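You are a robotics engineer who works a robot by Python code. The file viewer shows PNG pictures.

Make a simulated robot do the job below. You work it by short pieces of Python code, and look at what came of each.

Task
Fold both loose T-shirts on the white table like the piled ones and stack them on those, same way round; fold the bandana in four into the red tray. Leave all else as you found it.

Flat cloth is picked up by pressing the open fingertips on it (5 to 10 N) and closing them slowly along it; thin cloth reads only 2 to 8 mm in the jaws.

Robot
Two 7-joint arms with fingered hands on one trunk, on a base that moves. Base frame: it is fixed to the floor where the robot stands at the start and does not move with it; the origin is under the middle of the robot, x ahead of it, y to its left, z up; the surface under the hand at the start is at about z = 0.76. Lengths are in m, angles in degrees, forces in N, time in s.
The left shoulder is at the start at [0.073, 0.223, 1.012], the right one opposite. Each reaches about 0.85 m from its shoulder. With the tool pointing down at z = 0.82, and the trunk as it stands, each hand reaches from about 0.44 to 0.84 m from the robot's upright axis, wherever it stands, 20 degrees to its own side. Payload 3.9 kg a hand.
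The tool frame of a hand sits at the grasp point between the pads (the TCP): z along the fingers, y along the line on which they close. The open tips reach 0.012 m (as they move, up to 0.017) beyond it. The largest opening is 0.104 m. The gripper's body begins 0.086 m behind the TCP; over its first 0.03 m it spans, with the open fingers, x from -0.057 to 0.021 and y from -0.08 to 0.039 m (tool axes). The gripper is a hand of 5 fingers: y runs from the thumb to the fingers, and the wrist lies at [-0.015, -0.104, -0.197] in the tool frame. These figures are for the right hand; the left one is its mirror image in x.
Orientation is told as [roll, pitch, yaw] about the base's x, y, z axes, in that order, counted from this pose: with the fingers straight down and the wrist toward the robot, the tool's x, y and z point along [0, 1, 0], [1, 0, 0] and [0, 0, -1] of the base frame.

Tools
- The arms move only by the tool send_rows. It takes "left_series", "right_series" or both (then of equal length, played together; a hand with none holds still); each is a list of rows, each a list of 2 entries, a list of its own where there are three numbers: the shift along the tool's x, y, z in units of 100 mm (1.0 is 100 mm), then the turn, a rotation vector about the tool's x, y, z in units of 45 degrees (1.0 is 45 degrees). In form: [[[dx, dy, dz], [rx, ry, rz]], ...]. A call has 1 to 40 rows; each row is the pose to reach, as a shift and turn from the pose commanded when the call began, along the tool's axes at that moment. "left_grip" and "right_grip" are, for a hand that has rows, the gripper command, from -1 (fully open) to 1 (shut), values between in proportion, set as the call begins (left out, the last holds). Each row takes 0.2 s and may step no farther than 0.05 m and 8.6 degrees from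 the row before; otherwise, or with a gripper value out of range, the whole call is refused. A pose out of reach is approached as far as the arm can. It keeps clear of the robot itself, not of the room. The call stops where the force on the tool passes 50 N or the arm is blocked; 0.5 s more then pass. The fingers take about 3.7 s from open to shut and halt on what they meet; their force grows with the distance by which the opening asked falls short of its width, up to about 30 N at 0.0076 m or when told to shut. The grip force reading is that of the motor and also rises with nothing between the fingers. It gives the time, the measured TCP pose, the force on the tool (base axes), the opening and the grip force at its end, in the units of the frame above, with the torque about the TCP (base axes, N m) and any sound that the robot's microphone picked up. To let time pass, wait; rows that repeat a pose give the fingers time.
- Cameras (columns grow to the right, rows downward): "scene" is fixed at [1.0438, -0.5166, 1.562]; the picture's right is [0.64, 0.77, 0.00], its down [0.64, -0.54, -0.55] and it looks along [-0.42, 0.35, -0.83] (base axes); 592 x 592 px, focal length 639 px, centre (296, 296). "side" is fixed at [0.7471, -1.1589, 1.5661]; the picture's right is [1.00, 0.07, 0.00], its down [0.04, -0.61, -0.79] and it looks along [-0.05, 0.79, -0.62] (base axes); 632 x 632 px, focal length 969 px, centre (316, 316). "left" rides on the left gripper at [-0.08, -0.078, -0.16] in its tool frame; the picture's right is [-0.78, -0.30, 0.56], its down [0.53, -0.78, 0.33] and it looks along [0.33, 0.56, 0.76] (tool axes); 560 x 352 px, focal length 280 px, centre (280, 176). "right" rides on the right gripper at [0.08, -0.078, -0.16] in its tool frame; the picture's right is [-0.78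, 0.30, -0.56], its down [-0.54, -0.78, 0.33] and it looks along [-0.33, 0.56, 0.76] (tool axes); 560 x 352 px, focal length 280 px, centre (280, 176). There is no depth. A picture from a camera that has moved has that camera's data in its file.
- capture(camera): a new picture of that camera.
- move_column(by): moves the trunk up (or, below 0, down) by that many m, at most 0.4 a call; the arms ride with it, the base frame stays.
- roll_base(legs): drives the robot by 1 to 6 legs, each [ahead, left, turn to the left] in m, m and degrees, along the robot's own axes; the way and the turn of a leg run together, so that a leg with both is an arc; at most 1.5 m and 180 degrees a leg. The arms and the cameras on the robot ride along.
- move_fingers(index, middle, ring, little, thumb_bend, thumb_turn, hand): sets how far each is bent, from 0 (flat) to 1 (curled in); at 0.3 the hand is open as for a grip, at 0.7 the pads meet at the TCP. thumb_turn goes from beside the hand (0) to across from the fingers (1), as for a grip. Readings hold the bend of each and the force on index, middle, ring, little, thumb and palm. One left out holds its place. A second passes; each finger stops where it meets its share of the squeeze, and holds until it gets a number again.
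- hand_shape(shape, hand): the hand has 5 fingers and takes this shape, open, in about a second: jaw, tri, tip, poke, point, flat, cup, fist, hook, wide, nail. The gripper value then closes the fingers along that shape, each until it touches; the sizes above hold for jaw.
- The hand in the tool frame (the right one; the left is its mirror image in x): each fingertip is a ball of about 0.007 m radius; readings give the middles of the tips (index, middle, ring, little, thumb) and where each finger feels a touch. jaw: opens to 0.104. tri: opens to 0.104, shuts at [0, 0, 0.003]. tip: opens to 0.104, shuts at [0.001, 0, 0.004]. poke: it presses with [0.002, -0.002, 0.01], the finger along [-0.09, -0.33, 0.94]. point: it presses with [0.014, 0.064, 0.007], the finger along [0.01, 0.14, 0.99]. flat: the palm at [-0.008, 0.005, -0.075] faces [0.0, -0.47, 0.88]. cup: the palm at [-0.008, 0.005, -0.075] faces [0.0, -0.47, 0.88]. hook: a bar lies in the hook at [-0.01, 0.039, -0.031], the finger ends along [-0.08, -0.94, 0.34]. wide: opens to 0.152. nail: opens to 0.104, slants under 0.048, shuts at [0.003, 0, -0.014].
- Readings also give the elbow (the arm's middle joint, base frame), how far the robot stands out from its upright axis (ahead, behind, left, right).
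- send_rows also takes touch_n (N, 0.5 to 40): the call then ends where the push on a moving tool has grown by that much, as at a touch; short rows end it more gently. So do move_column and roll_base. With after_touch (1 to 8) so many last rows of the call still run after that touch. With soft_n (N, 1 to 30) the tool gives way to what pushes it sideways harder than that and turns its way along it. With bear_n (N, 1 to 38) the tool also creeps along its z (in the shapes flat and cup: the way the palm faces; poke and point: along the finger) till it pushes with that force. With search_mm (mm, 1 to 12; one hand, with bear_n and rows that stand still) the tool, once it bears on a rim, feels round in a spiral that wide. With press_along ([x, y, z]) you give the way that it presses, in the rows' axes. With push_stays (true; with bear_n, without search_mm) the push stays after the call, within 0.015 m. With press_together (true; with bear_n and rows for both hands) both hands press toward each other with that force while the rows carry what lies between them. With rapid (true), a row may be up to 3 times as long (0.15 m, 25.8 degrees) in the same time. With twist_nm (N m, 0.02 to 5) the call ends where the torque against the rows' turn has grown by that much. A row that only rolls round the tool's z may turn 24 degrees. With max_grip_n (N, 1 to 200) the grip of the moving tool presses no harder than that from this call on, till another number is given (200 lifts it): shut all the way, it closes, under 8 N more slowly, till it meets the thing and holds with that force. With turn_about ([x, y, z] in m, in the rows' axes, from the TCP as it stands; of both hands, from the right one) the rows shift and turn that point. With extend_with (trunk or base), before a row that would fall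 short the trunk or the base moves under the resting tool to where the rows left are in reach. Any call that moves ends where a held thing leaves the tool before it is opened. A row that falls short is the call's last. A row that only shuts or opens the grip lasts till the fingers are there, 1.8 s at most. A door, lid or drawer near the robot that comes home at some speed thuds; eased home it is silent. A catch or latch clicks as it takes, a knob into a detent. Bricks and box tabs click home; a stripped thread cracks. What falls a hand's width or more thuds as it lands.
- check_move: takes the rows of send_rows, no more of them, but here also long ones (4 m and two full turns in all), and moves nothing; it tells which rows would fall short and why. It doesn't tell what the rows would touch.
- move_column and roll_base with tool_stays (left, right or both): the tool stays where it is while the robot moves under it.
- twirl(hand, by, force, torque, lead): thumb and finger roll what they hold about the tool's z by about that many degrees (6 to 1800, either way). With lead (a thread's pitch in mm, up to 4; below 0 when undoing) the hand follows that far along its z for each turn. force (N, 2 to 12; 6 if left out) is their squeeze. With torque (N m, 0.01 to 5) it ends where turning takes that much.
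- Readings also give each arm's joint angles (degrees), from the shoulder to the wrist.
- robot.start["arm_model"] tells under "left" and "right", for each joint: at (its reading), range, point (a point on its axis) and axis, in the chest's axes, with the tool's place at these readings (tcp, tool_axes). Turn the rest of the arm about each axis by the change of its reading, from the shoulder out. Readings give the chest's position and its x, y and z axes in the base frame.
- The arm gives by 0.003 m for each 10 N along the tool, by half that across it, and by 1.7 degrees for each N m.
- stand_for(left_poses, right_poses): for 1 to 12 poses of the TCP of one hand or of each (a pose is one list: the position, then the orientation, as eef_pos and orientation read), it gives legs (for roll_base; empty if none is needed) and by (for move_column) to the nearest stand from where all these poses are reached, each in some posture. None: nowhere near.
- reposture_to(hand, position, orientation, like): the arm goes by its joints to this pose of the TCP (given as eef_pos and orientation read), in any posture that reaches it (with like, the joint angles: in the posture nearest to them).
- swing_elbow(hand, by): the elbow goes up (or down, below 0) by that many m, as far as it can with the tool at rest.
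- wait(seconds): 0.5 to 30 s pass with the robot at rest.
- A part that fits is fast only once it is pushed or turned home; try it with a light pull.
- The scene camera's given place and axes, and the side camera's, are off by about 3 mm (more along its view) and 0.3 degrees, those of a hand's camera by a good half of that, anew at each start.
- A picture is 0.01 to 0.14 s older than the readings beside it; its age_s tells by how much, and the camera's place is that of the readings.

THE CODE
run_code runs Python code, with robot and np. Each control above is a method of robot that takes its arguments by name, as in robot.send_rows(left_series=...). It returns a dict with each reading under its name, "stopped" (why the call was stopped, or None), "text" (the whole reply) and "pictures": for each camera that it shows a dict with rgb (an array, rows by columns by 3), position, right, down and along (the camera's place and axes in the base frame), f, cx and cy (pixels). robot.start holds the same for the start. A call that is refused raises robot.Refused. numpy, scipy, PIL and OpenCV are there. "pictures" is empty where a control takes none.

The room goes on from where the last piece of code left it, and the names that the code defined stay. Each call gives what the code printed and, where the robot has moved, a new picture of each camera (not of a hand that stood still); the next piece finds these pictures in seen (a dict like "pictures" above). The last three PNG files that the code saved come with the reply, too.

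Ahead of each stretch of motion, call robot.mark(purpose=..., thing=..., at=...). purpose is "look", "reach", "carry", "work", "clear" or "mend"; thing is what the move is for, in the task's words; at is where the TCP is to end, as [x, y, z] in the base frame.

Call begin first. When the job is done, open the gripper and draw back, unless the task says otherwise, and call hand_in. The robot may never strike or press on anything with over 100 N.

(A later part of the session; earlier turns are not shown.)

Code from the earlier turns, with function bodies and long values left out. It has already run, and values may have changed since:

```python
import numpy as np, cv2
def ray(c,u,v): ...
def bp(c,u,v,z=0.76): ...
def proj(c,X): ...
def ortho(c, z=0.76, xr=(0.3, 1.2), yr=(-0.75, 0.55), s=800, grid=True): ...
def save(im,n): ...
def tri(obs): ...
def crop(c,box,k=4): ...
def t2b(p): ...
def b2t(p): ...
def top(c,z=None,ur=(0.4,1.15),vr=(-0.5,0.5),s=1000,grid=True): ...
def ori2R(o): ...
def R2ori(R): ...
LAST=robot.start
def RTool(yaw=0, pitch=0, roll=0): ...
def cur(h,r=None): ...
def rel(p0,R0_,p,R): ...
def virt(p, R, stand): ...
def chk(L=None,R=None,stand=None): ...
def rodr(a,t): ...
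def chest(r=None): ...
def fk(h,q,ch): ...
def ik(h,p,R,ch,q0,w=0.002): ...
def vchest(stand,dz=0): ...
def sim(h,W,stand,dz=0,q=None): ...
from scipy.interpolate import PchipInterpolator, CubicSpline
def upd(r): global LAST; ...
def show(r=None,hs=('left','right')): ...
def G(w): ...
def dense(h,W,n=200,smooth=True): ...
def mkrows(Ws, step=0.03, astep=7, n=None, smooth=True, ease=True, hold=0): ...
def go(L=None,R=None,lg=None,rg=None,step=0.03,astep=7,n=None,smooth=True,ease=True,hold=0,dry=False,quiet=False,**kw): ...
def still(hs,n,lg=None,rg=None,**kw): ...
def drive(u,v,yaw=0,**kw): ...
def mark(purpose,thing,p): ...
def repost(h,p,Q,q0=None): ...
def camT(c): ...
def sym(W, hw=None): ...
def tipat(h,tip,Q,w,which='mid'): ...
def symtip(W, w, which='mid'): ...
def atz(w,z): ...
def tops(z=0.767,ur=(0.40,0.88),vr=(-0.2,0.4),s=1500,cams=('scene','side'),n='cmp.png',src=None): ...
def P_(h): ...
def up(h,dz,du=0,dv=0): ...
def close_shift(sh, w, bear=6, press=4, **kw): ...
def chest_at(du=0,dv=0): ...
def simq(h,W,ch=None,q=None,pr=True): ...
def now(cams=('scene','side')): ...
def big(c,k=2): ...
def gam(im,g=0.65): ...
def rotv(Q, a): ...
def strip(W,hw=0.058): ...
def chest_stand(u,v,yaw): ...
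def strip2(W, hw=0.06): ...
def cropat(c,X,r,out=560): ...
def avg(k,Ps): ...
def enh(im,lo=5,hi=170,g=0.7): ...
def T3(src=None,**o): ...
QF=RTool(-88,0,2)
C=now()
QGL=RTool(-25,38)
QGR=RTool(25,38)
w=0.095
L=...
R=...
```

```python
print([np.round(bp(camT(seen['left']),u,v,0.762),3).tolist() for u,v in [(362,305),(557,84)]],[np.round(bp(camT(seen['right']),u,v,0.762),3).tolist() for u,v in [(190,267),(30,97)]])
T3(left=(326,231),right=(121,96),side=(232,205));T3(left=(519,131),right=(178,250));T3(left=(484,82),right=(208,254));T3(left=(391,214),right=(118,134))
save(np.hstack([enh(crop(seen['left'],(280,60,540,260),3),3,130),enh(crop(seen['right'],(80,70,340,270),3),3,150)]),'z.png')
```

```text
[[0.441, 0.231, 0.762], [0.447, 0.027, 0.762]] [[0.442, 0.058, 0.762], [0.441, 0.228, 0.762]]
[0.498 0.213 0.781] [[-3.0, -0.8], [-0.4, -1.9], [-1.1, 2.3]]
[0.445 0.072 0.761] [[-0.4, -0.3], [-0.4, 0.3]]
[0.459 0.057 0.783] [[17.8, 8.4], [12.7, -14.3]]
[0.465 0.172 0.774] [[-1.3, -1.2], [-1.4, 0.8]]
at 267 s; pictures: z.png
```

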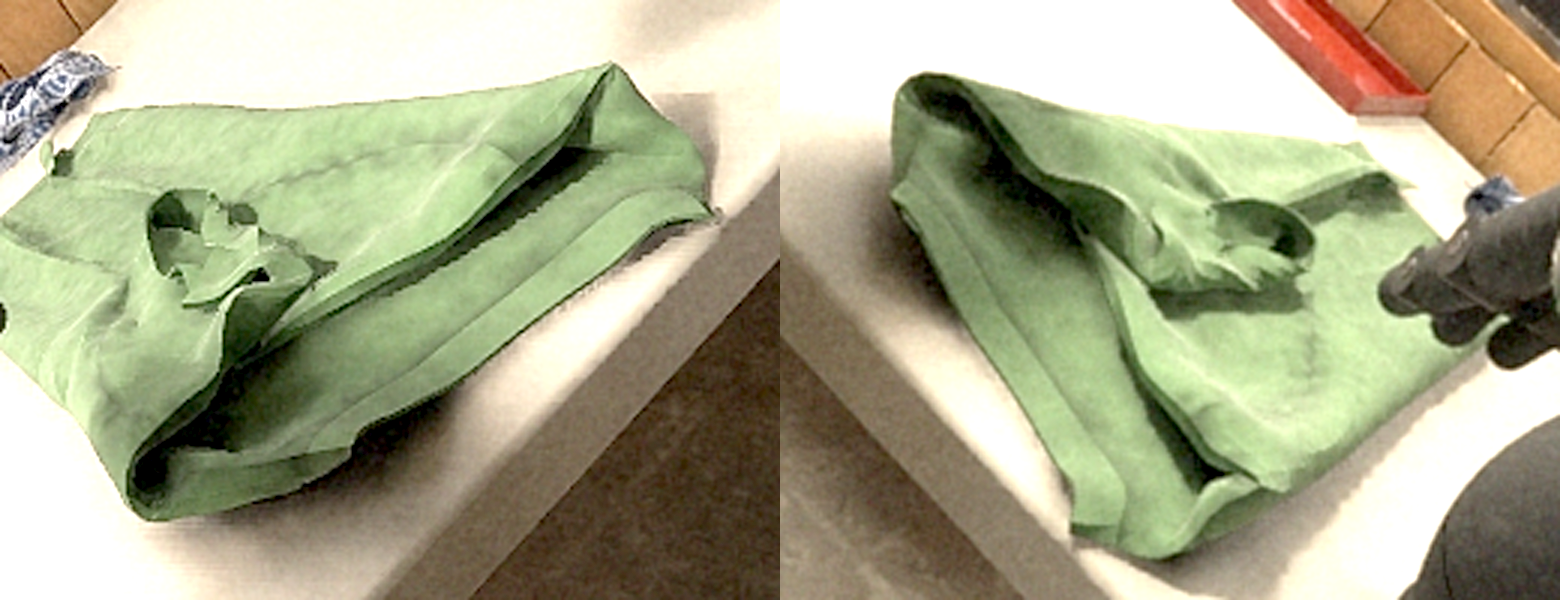

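```python
QaL=RTool(-25,24);QaR=RTool(25,24)
go(L=[tipat('left',(0.518,0.195,0.81),QaL,w,'im'),tipat('left',(0.518,0.194,0.7712),QaL,w,'im')],R=[tipat('right',(0.498,0.073,0.81),QaR,w,'im'),tipat('right',(0.497,0.074,0.7712),QaR,w,'im')],step=0.02,quiet=True)
dn=RTool(0,28).inv().apply([0,0,-1]).tolist()
still(['left','right'],3,bear_n=4,press_along=dn)
def tipz(h): 
    f=np.array(LAST[h+'_fingertips']);sx=1 if h=='left' else -1
    return (P_(h)+b2t(cur(h)[1].apply([sx*0.0025,w/2+0.007,0.004])))[2]
zl,zr=tipz('left')-0.0008,tipz('right')-0.0008;print(zl,zr)
go(L=[tipat('left',(0.485,0.194,zl),RTool(-25,31),w,'im'),tipat('left',(0.451,0.194,zl),QGL,w,'im')],R=[tipat('right',(0.473,0.074,zr),RTool(25,31),w,'im'),tipat('right',(0.449,0.074,zr),QGR,w,'im')],step=0.011,astep=3,bear_n=4,press_along=dn)
```

```text
t 269.8 stopped None base [0.021 0.105] 0.2 chest z 1.0941
  left [0.47   0.2131 0.7514] ori [ -0.1 -24.4 -25. ] F [-0.5  0.1  2.9] w 0.0946 gf 0.1 ff [0.0, 0.0, 0.0, 0.0, 0.1, 0.1] q [ 49  53 -79 126  -6 -49  73]
  right [0.4487 0.0545 0.7515] ori [  0.2 -24.4  25. ] F [1.3 0.4 2.2] w 0.0959 gf 0.0 ff [0.0, 0.0, 0.0, 0.1, 0.1, 0.1] q [ 36  42 -68 127  -8 -58  61]
  > left joints allow a turn about the tool's z of: [70.0, -110.0]
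  > right joints allow a turn about the tool's z of: [100.0, -80.0]
0.7694674887253495 0.7695635317769752
t 271.9 stopped None base [0.021 0.105] 0.2 chest z 1.0941
  left [0.4082 0.2108 0.7408] ori [ -0.3 -37.7 -24.6] F [ 0.5 -0.3  3.5] w 0.0959 gf 0.0 ff [0.0, 0.0, 0.1, 0.1, 0.0, 0.1] q [ 27  56 -75 129 -46 -48  90]
  right [0.4066 0.0576 0.741 ] ori [ -0.2 -37.8  25. ] F [1.6 1.5 1.3] w 0.0945 gf 0.0 ff [0.0, 0.1, 0.0, 0.0, 0.0, 0.1] q [ 19  43 -66 128 -41 -49  74]
  > left joints allow a turn about the tool's z of: [100.0, -130.0]
  > right joints allow a turn about the tool's z of: [90.0, -110.0]
at 272 s; pictures: scene, right, left, side
```

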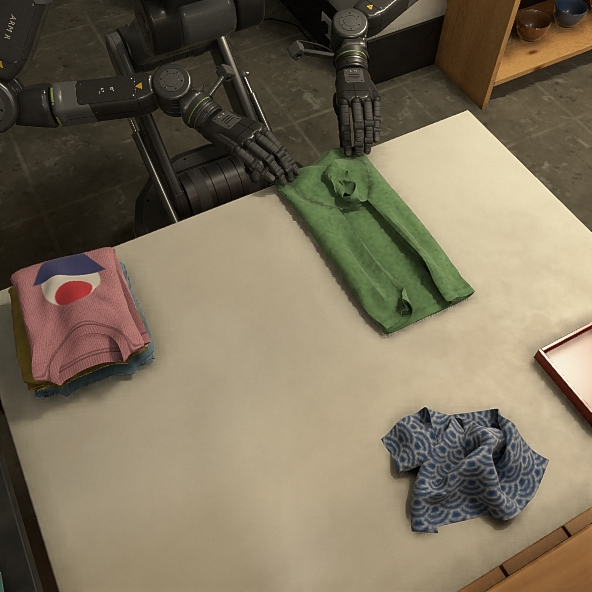

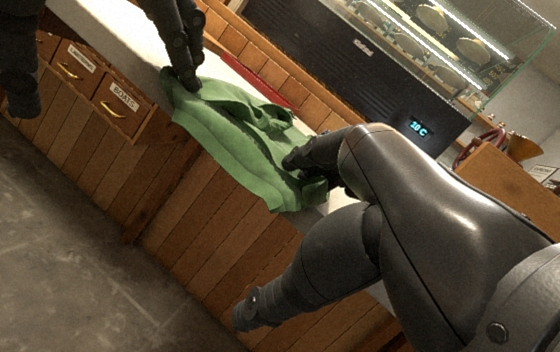

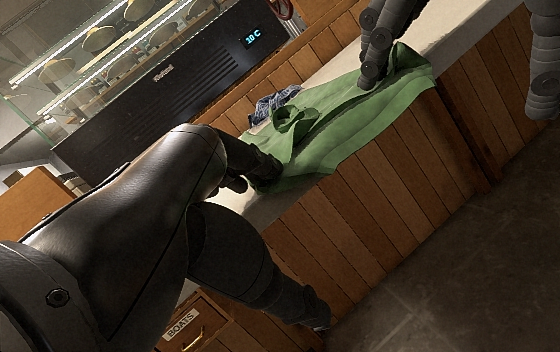

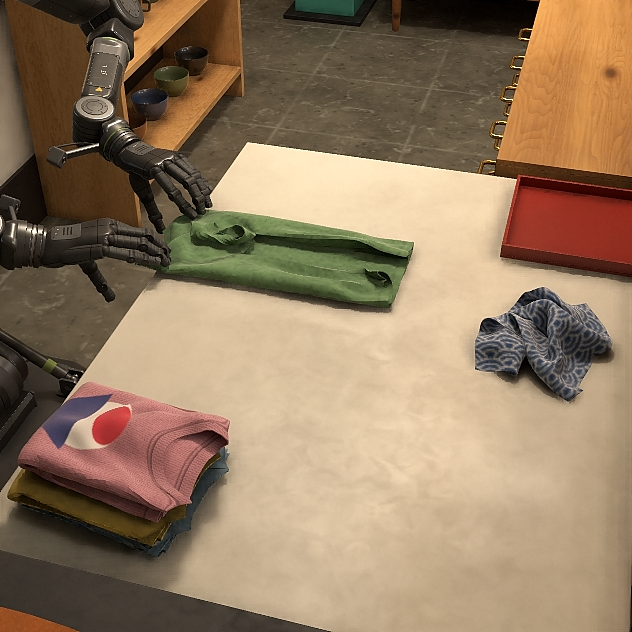

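```python
T3(left=(333,172),right=(170,121));T3(left=(435,85),right=(271,211));T3(left=(256,190),right=(161,70));T3(left=(400,42),right=(327,199))
tops(0.772,(0.38,0.83),(-0.05,0.30),1700)
save(np.hstack([enh(crop(seen['left'],(210,20,470,220),3),3,130),enh(crop(seen['right'],(110,40,370,240),3),3,150)]),'z.png')
```

```text
[0.405 0.162 0.75 ] [[0.1, 0.1], [0.1, -0.0]]
[0.403 0.068 0.75 ] [[-1.0, -1.1], [-1.1, 1.1]]
[0.436 0.21  0.766] [[1.2, 1.4], [1.1, -1.3]]
[0.444 0.042 0.777] [[2.9, 3.2], [2.8, -3.5]]
at 272 s; pictures: cmp.png, z.png
```

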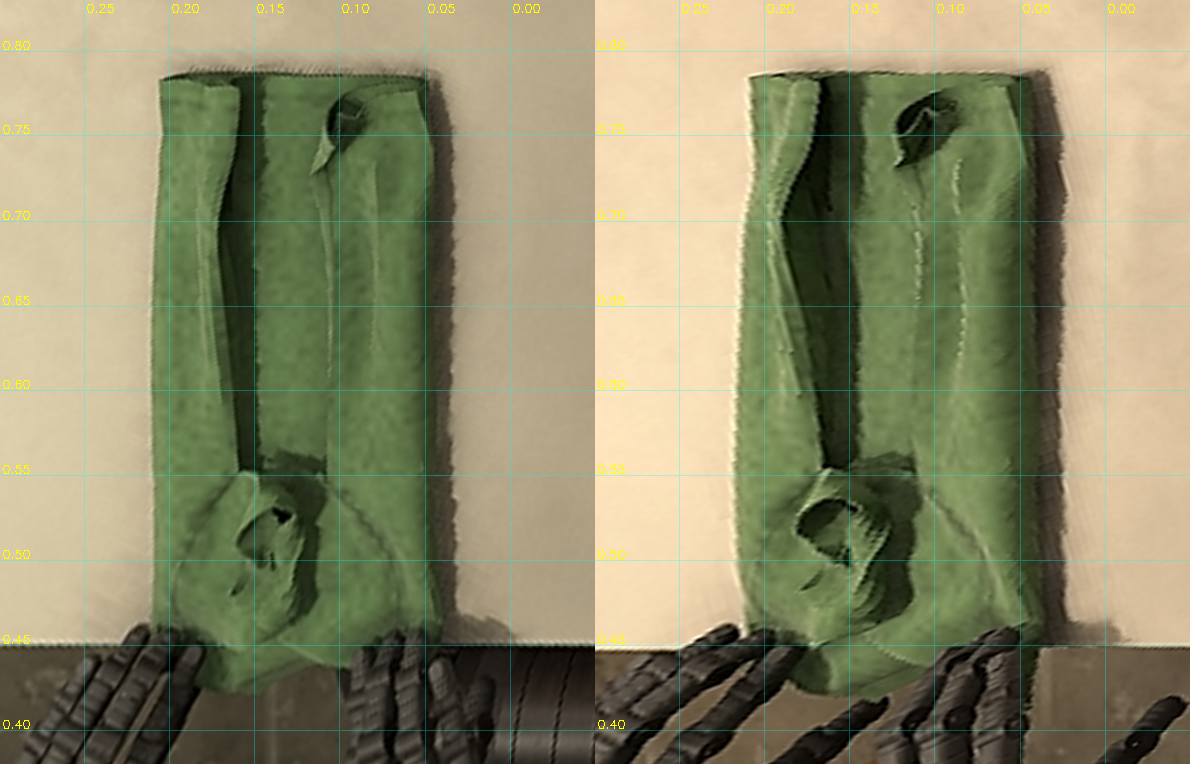

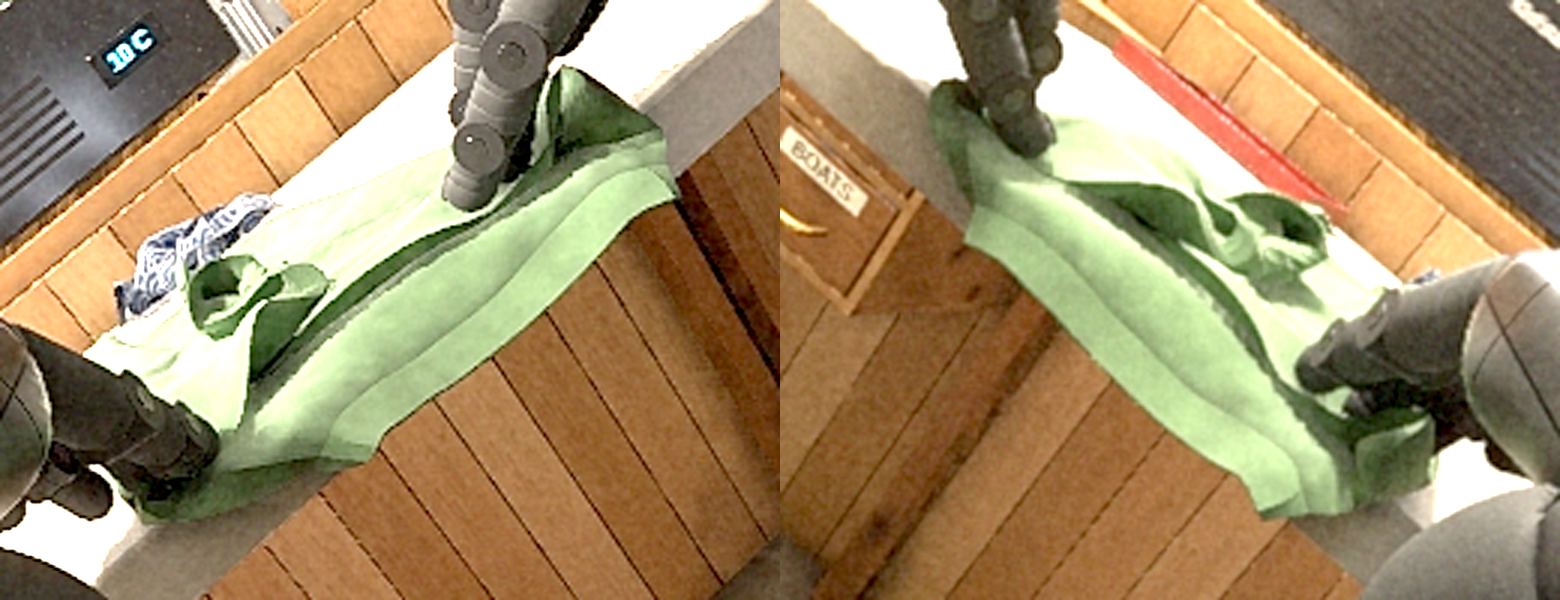

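```python
def timed(h,keys,N,Q):
    p0,Q0=cur(h);ks=[0]+[k for k,_ in keys];ps=np.array([b2t(p0)]+[p for _,p in keys])
    f=PchipInterpolator(ks,ps);F=np.array(LAST[h+'_wrist_force'])
    pc=p0-(F*0.00025 if np.linalg.norm(F)>3 else 0)
    return [rel(pc,Q0,t2b(f(min(i+1,ks[-1]))),Q) for i in range(N)]
Ls=timed('left',[(2,(0.418,0.205,0.750)),(6,(0.439,0.192,0.760)),(12,(0.442,0.188,0.780)),(15,(0.447,0.188,0.784)),(17,(0.454,0.188,0.785))],21,QGL)
Rs=timed('right',[(2,(0.416,0.061,0.750)),(6,(0.438,0.067,0.760)),(12,(0.441,0.068,0.780)),(15,(0.446,0.068,0.784)),(17,(0.451,0.068,0.785))],21,QGR)
upd(robot.send_rows(left_series=Ls,right_series=Rs,left_grip=1,right_grip=1,max_grip_n=20));show();print(LAST['left_fingertips'],LAST['right_fingertips'])
mark('carry','green T-shirt to the pile',(0.66,-0.39,0.86))
best=min((np.degrees((strip2([(0,0,0,p,yw,ro,0)])['L'][0][1].inv()*cur('left')[1]).magnitude()),p,yw,ro) for p in range(30,50) for yw in range(10,28) for ro in range(8,22));print(best)
go(**strip2([(0.46,0.128,0.83,best[1]-5,best[2]-2,best[3],0),(0.49,0.128,0.92,24,13,best[3],0)]),step=0.025)
```

```text
t 277.1 stopped None base [0.021 0.105] 0.2 chest z 1.095
  left [0.4543 0.1878 0.7845] ori [  0.3 -37.7 -25.4] F [-0.4  0.   0.1] w 0.0174 gf 20.2 ff [0.1, 0.0, 0.0, 0.0, 0.0, 0.0] q [ 38  52 -74 130 -29 -50  80]
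  right [0.4513 0.068  0.7842] ori [  0.2 -38.1  24.8] F [1.2 1.4 0.4] w 0.019 gf 3.8 ff [0.0, 0.0, 0.0, 0.0, 0.0, 0.0] q [ 29  40 -65 128 -28 -52  68]
  > left joints allow a turn about the tool's z of: [310.0, -110.0]
  > right joints allow a turn about the tool's z of: [90.0, -110.0]
[[-0.0045, 0.0411, 0.0064], [0.0113, -0.0059, 0.0004], [0.0278, 0.0208, 0.0], [0.0427, 0.0218, -0.0119], [-0.0027, 0.0168, -0.0069]] [[0.0057, 0.0562, 0.0036], [-0.0112, 0.0033, 0.006], [-0.0271, 0.0004, -0.0003], [-0.0426, 0.0434, -0.0112], [0.0009, -0.0092, 0.0036]]
(np.float64(0.45474371805965064), 41, 20, 16)
t 279.2 stopped stopped in row 3 (left hand): the held thing left the tool; the commanded pose is now the measured one base [0.021 0.105] 0.2 chest z 1.095
  left [0.4587 0.1881 0.8228] ori [ -3.1 -34.7 -22.2] F [-0.9 -0.1 -0.2] w 0.0047 gf 0.2 ff [0.0, 0.0, 0.1, 0.1, 0.0, 0.0] q [ 44  52 -72 135 -15 -55  75]
  right [0.4589 0.0679 0.823 ] ori [  2.7 -34.6  22.7] F [ 1.5  1.1 -0.1] w 0.0174 gf 20.5 ff [0.1, 0.1, 0.0, 0.0, 0.1, 0.0] q [ 36  40 -63 133 -13 -59  63]
  > left joints allow a turn about the tool's z of: [310.0, -100.0]
  > right joints allow a turn about the tool's z of: [90.0, -90.0]
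  > stopped in row 3 (left hand): the held thing left the tool; the commanded pose is now the measured one
at 279 s; pictures: scene, right, left, side
```

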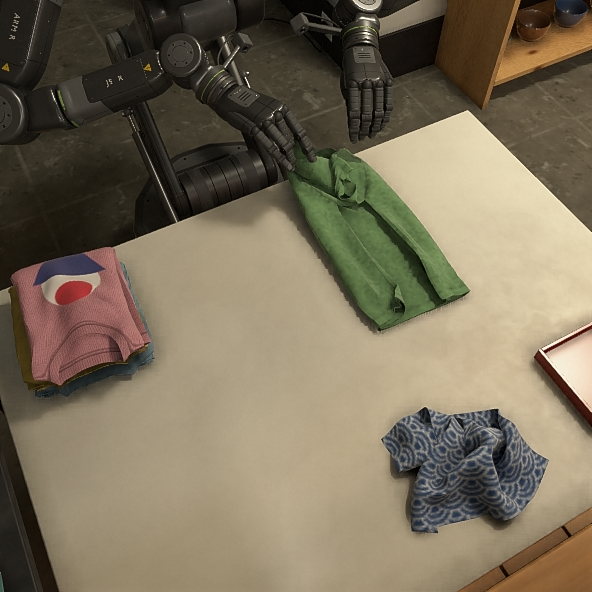

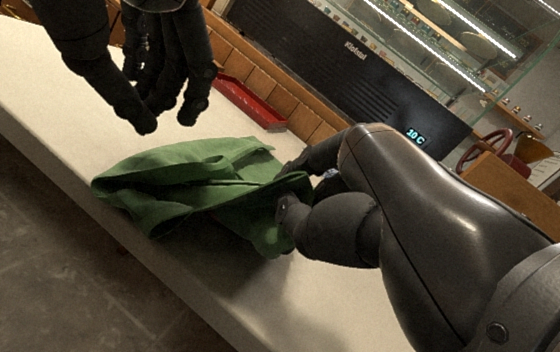

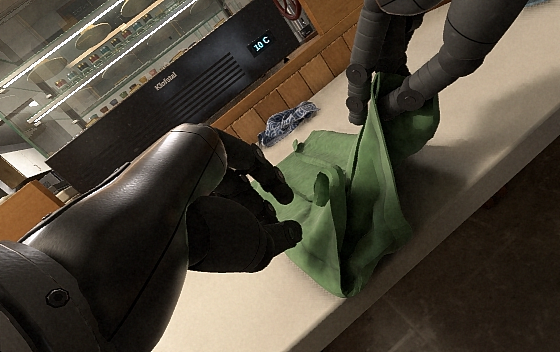

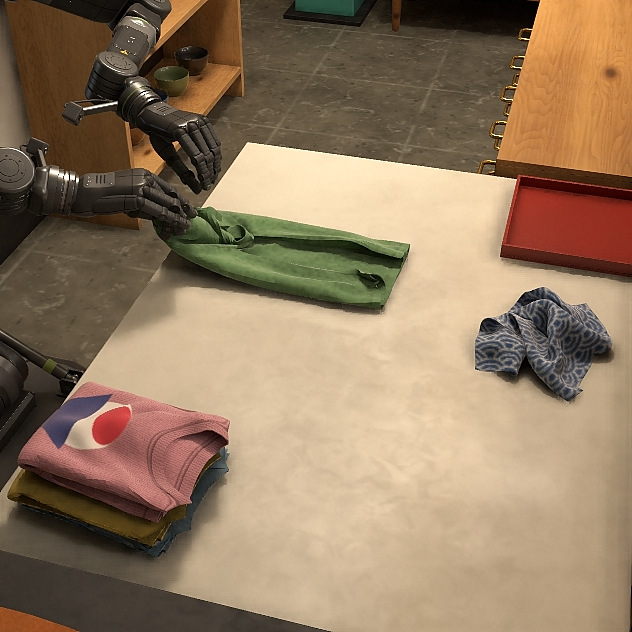

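```python
r=robot.capture(camera='left');upd(r) if 'left_eef_pos' in r else None
print(LAST['left_fingertips'],LAST['left_bend'],LAST['left_grip_width']);print(LAST['right_fingertips'],LAST['right_bend'],LAST['right_grip_width'],LAST['right_gripper_force'])
C=now(('scene','side','left','right'))
save(np.hstack([enh(crop(C['left'],(230,50,470,310),3),3,130),enh(crop(C['right'],(80,60,360,320),3),3,150)]),'z.png')
tops(0.772,(0.38,0.83),(-0.05,0.30),1700,src=C)
T3(C,left=(344,296),right=(92,184));T3(C,left=(412,232),right=(152,237));T3(C,left=(374,73),right=(304,172))
```

```text
[[-0.0065, 0.0249, 0.0045], [0.0114, 0.0023, 0.0034], [0.0279, 0.0027, 0.0003], [0.0418, 0.0057, -0.0114], [-0.0017, -0.0034, 0.003]] [0.56, 0.71, 0.71, 0.71, 0.7, 1.0] 0.0047
[[0.0067, 0.0385, 0.0072], [-0.01, -0.0065, 0.0012], [-0.0278, 0.021, -0.0003], [-0.0429, 0.0415, -0.0115], [0.0045, 0.0185, -0.0071]] [0.43, 0.73, 0.59, 0.45, 0.76, 1.0] 0.0174 20.5
[0.439 0.188 0.765] [[-0.3, -0.4], [-0.3, 0.3]]
[0.43  0.126 0.775] [[0.0, -0.0], [0.0, 0.0]]
[0.459 0.078 0.867] [[-0.4, -0.4], [-0.4, 0.5]]
at 282 s; pictures: z.png, cmp.png
```

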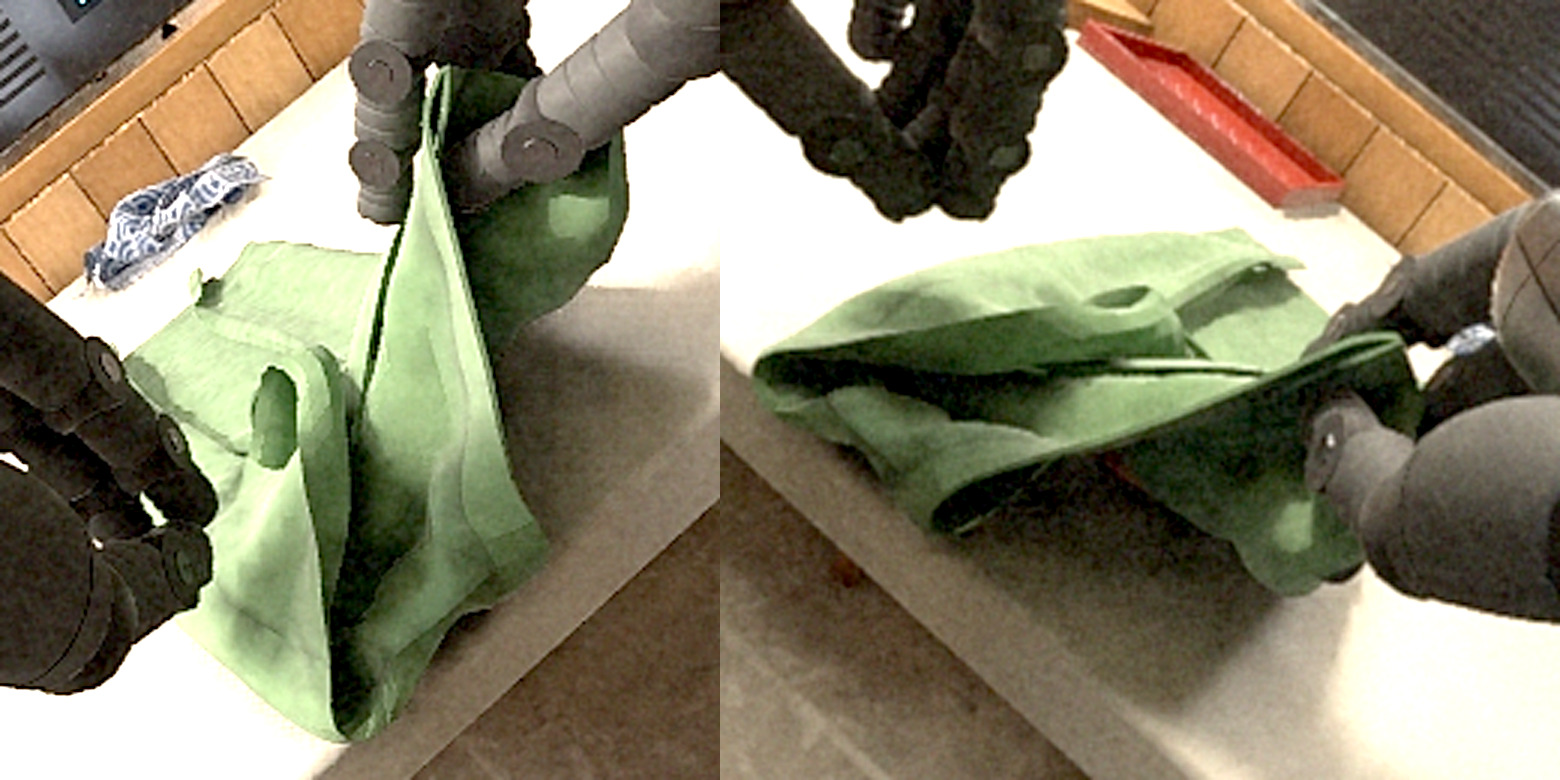

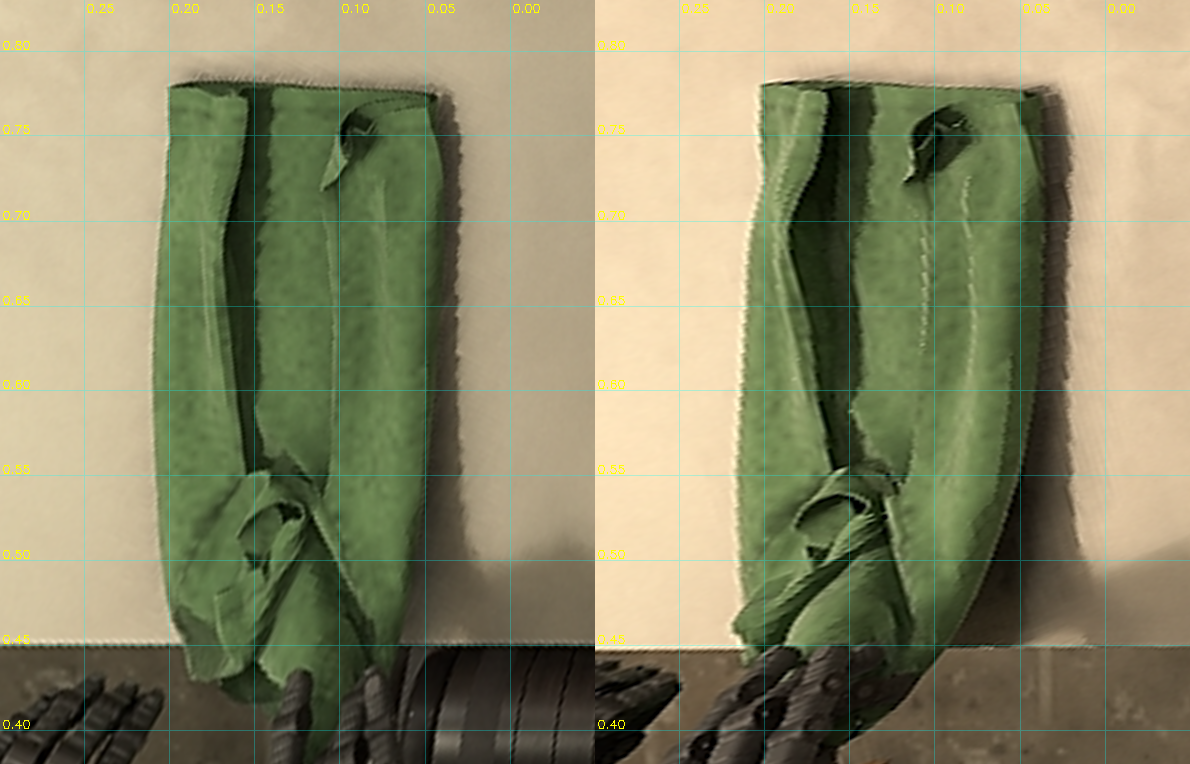

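```python
mark('mend','regrip the green T-shirt shoulders',(0.45,0.068,0.785))
go(R=[((0.445,0.064,0.795),QGR),((0.432,0.062,0.779),QGR)],L=[((0.45,0.195,0.825),QGL),((0.44,0.205,0.825),QGL)],lg=G(0.055),step=0.012,quiet=True)
go(R=[((0.43,0.06,0.774),QGR)],rg=G(0.05),n=4,hold=6)
print(LAST['left_fingertips'],LAST['right_fingertips'])
C=now(('scene','side','left','right'))
save(np.hstack([enh(crop(C['left'],(230,50,470,310),3),3,130),enh(crop(C['right'],(80,60,360,320),3),3,150)]),'z.png')
tops(0.772,(0.38,0.83),(-0.05,0.30),1700,src=C)
```

```text
t 285.8 stopped None base [0.021 0.105] 0.2 chest z 1.095
  right [0.4302 0.0596 0.7742] ori [ -0.1 -38.   25. ] F [1.4 1.4 0.3] w 0.0505 gf 0.1 ff [0.0, 0.1, 0.0, 0.0, 0.1, 0.1] q [ 24  42 -64 130 -32 -51  68]
  > right joints allow a turn about the tool's z of: [100.0, -110.0]
[[-0.0065, 0.0351, 0.0039], [0.011, 0.0351, 0.0039], [0.0274, 0.0352, -0.0004], [0.0433, 0.0369, -0.0117], [0.0002, -0.0362, 0.003]] [[0.0057, 0.0317, 0.0042], [-0.0107, 0.0311, 0.0043], [-0.0268, 0.0324, 0.0], [-0.0426, 0.0349, -0.012], [0.0011, -0.033, 0.0029]]
at 286 s; pictures: scene, right, left, side, z.png, cmp.png
```

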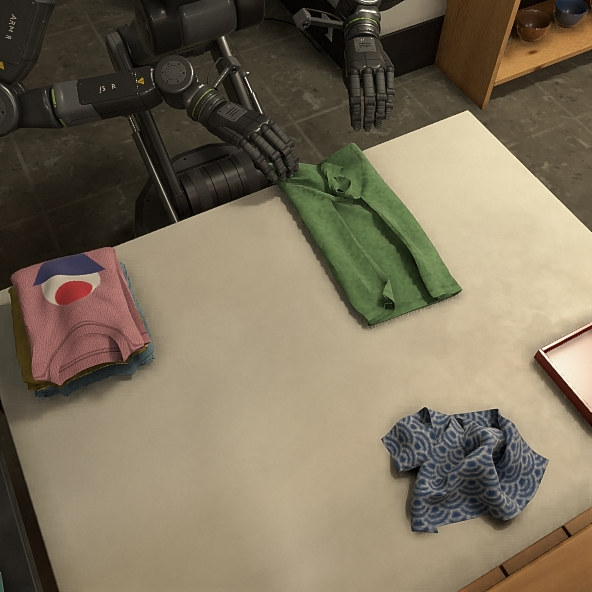

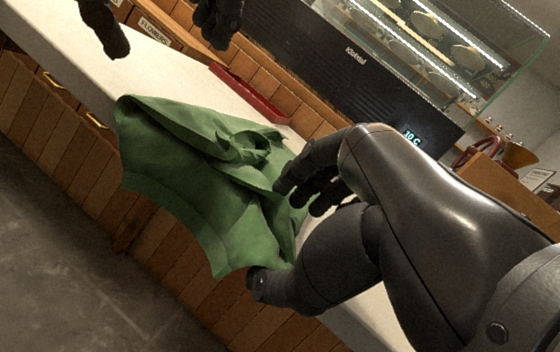

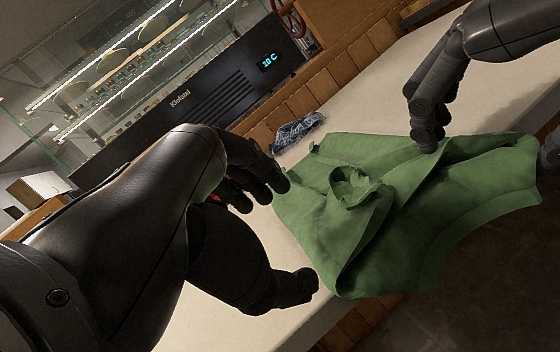

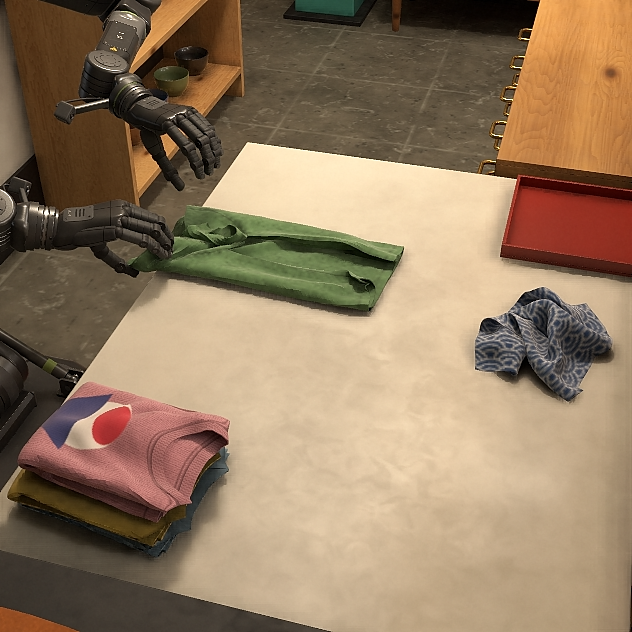

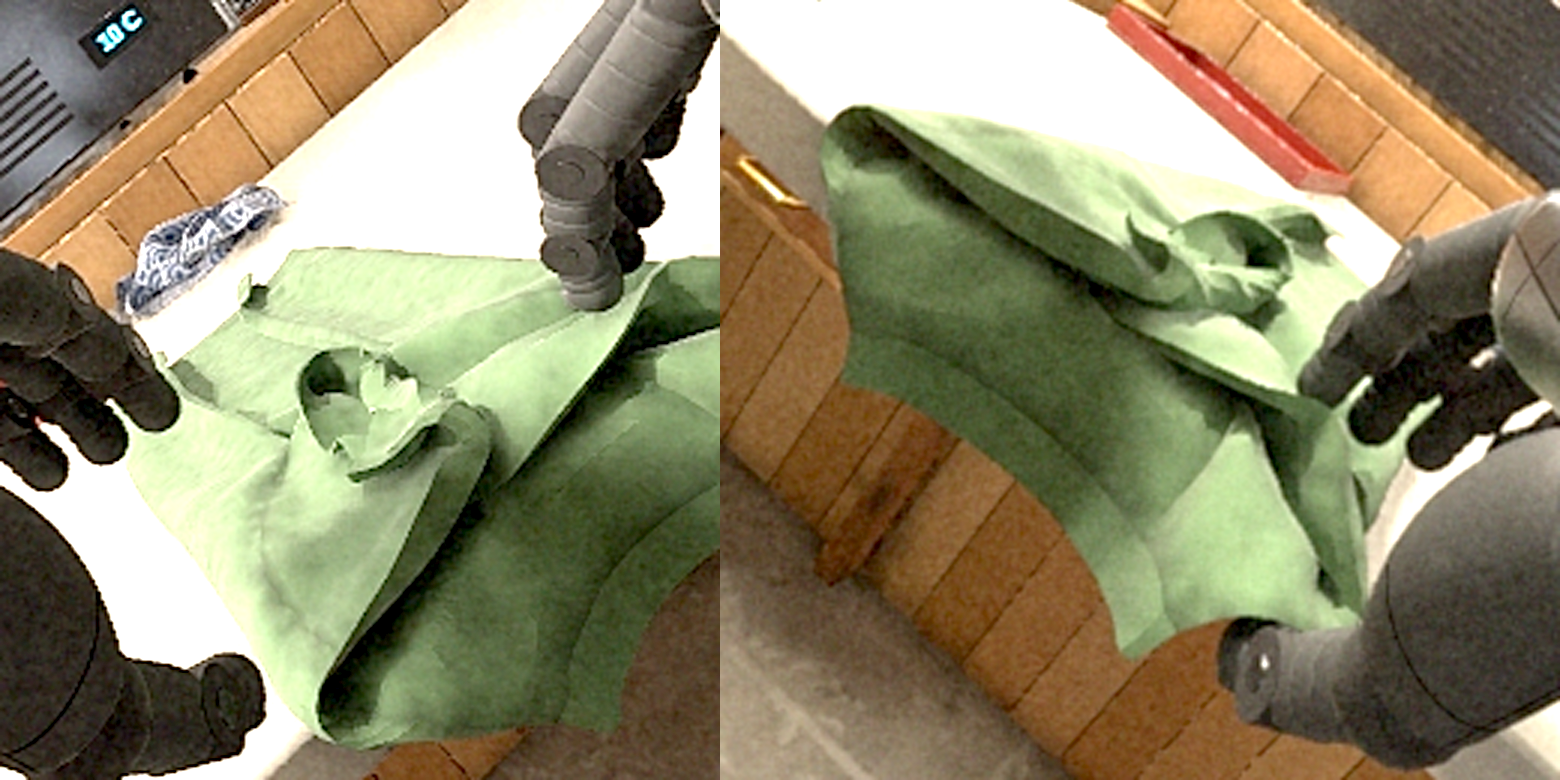

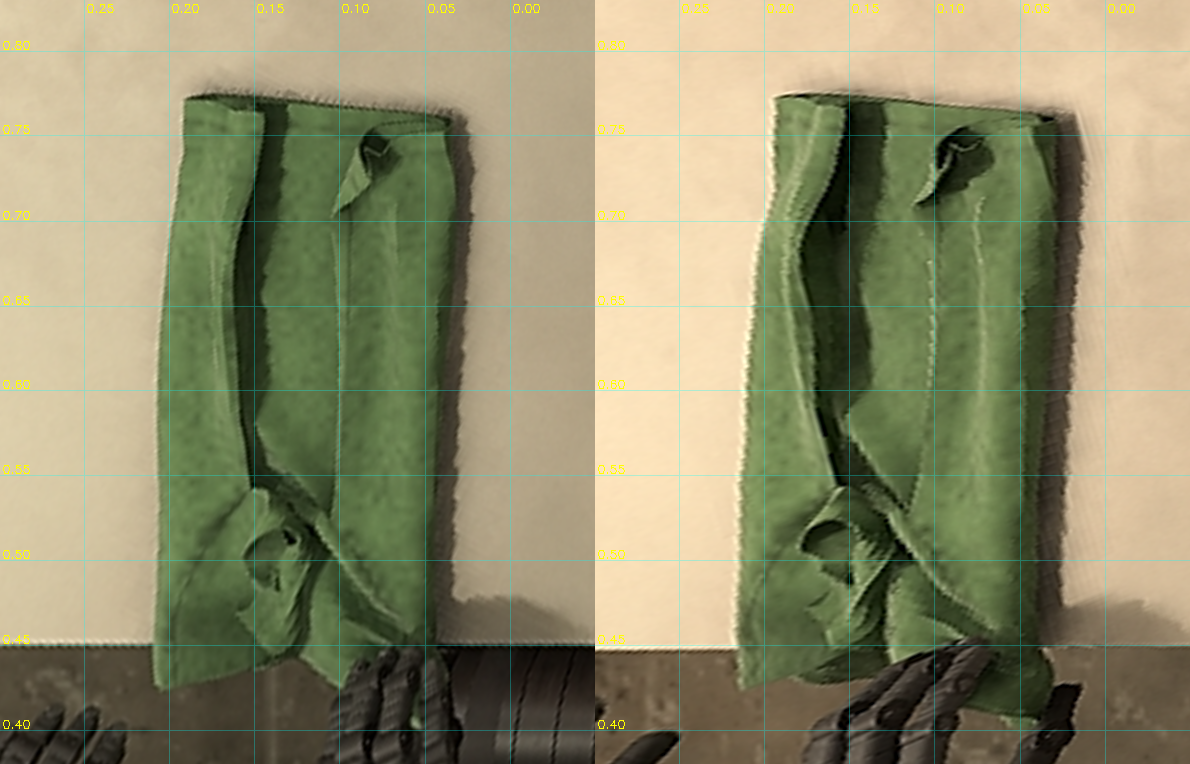

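```python
go(L=[((0.412,0.205,0.80),QGL),((0.412,0.199,0.766),QGL),((0.428,0.193,0.767),QGL)],step=0.015,quiet=True)
go(L=[((0.446,0.189,0.784),QGL)],R=[((0.445,0.067,0.785),QGR)],n=8,hold=5,ease=False,lg=1,rg=1,max_grip_n=20)
print(LAST['left_fingertips'],LAST['right_fingertips'])
```

```text
t 291.0 stopped None base [0.021 0.105] 0.2 chest z 1.0954
  left [0.4458 0.1888 0.7843] ori [  0.1 -38.  -24.7] F [-0.5 -0.1 -0.2] w 0.0 gf 19.5 ff [0.0, 0.0, 0.0, 0.0, 0.0, 0.0] q [ 35  52 -73 131 -31 -50  80]
  right [0.4448 0.0669 0.7848] ori [ -0.1 -38.   25. ] F [1.6 1.1 0.2] w 0.0 gf 20.3 ff [0.0, 0.0, 0.0, 0.0, 0.0, 0.0] q [ 28  41 -65 129 -28 -52  67]
  > left joints allow a turn about the tool's z of: [100.0, -110.0]
  > right joints allow a turn about the tool's z of: [90.0, -110.0]
[[-0.0046, 0.003, 0.0042], [0.0118, 0.0038, 0.0056], [0.0279, -0.0007, 0.0008], [0.0434, 0.0018, -0.0122], [-0.0003, -0.0118, 0.0038]] [[0.0092, 0.0049, 0.0047], [-0.0128, 0.002, 0.0057], [-0.0274, -0.0005, 0.0001], [-0.0426, 0.002, -0.0119], [0.0009, -0.009, 0.0039]]
at 291 s; pictures: scene, right, left, side
```

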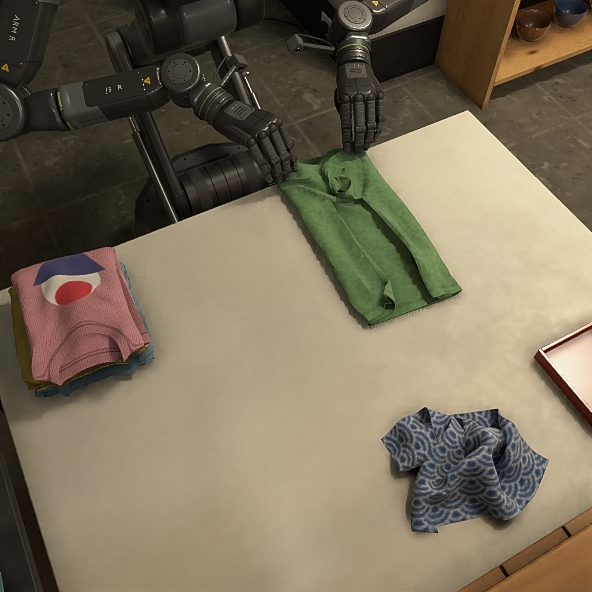

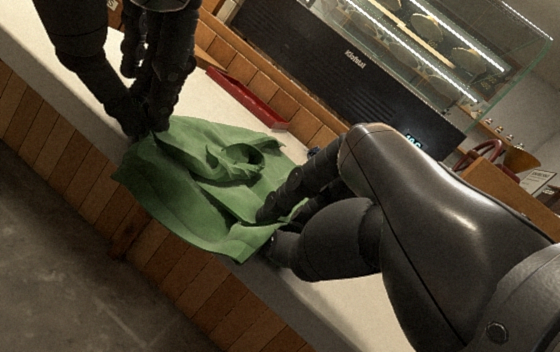

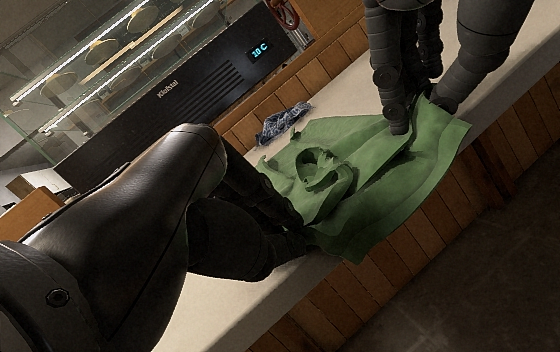

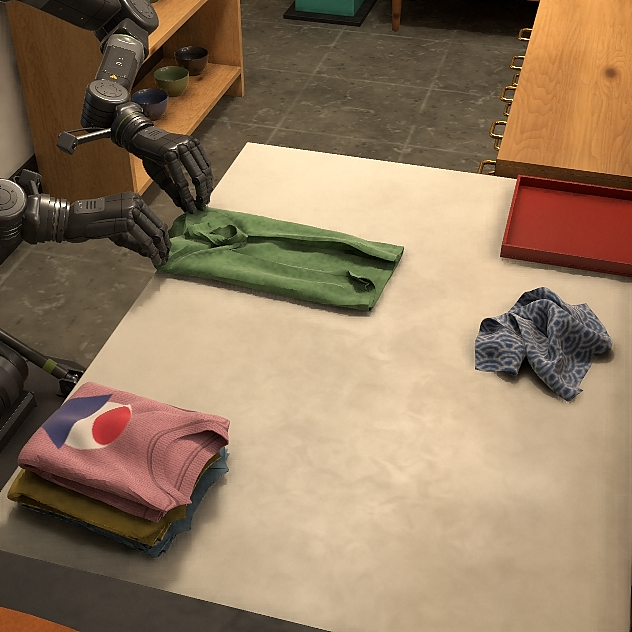

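```python
mark('carry','green T-shirt to the pile',(0.66,-0.39,0.86))
def strip3(W,hw=0.062,sk=0.004):
    k=strip2(W,hw)
    return dict(L=[(p+[0,0,sk],Q) for p,Q in k['L']],R=[(p-[0,0,sk],Q) for p,Q in k['R']])
go(**strip3([(0.455,0.128,0.83,36,18,16,0),(0.485,0.128,0.92,24,15,16,0),(0.53,0.125,1.03,14,13,16,2),(0.575,0.11,1.12,9,12,16,5),(0.585,0.07,1.195,7,11,16,8)]),step=0.026)
```

```text
t 295.3 stopped None base [0.021 0.105] 0.2 chest z 1.0956
  left [0.5778 0.1319 1.1982] ori [-15.   -6.8  -3.2] F [-0.3 -0.4 -0.3] w 0.0 gf 20.3 ff [0.0, 0.0, 0.0, 0.1, 0.0, 0.0] q [110  19 -55  84  66 -96  59]
  right [0.596  0.007  1.1901] ori [14.9 -7.  19.3] F [ 1.   0.7 -0.4] w 0.0 gf 20.0 ff [0.0, 0.0, 0.0, 0.1, 0.0, 0.1] q [100  22 -37  79  67 -98  31]
  > left joints allow a turn about the tool's z of: [110.0, -80.0]
  > right joints allow a turn about the tool's z of: [100.0, -80.0]
at 295 s; pictures: scene, right, left, side
```

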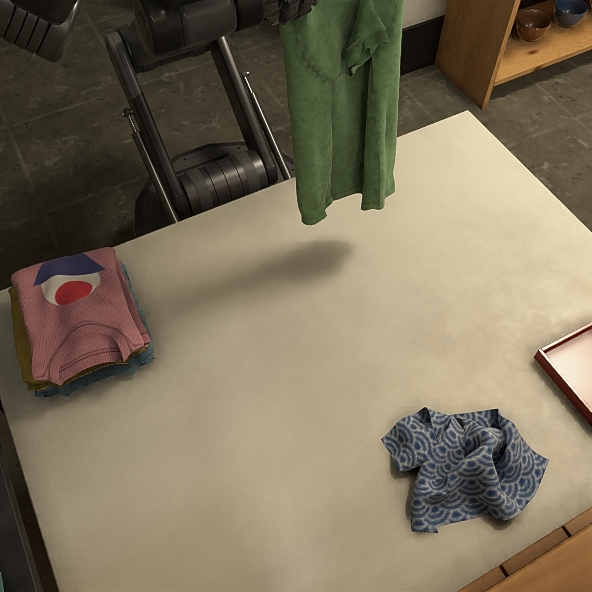

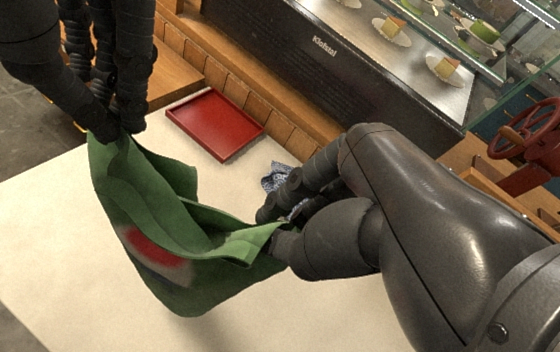

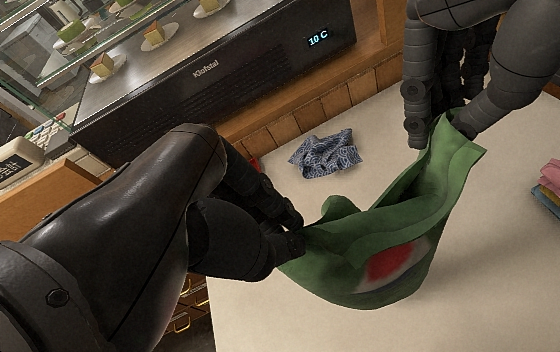

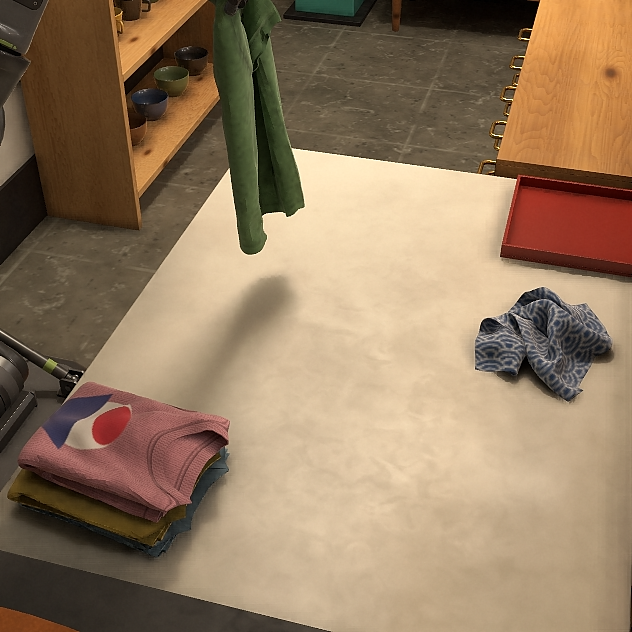

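```python
a=T3(scene=(304,224),side=(248,254));b=T3(scene=(382,209),side=(290,216))
assert min(a[2],b[2])>0.845
drive(0.11,-0.21,-8)
```

```text
[0.598 0.015 0.842] [[-0.3, -1.2], [1.0, 1.0]]
[0.618 0.138 0.83 ] [[-0.3, -1.4], [1.0, 1.1]]
Traceback (most recent call last):
  File "code89", line 3, in <module>
    assert min(a[2],b[2])>0.845
           ^^^^^^^^^^^^^^^^^^^^
AssertionError
at 295 s; pictures: none, as the robot has not moved
```

```python
go(**strip3([(0.585,0.06,1.235,8,11,16,8)]),step=0.015,quiet=True)
drive(0.11,-0.21,-8)
```

```text
t 301.9 stopped None base [ 0.105 -0.203] -8.5 chest z 1.0956
  left [ 0.6608 -0.2738  1.2394] ori [-14.2  -8.  -12. ] F [-0.3  0.1 -0.4] w 0.0 gf 20.1 ff [0.0, 0.1, 0.0, 0.0, 0.1, 0.0] q [116  15 -55  77  66 -98  56]
  right [ 0.6589 -0.398   1.231 ] ori [14.6 -7.6 10.4] F [ 0.9  0.3 -0.6] w 0.0 gf 20.3 ff [0.0, 0.0, 0.1, 0.0, 0.0, 0.0] q [ 106   21  -36   73   68 -100   29]
at 302 s; pictures: scene, right, left, side
```

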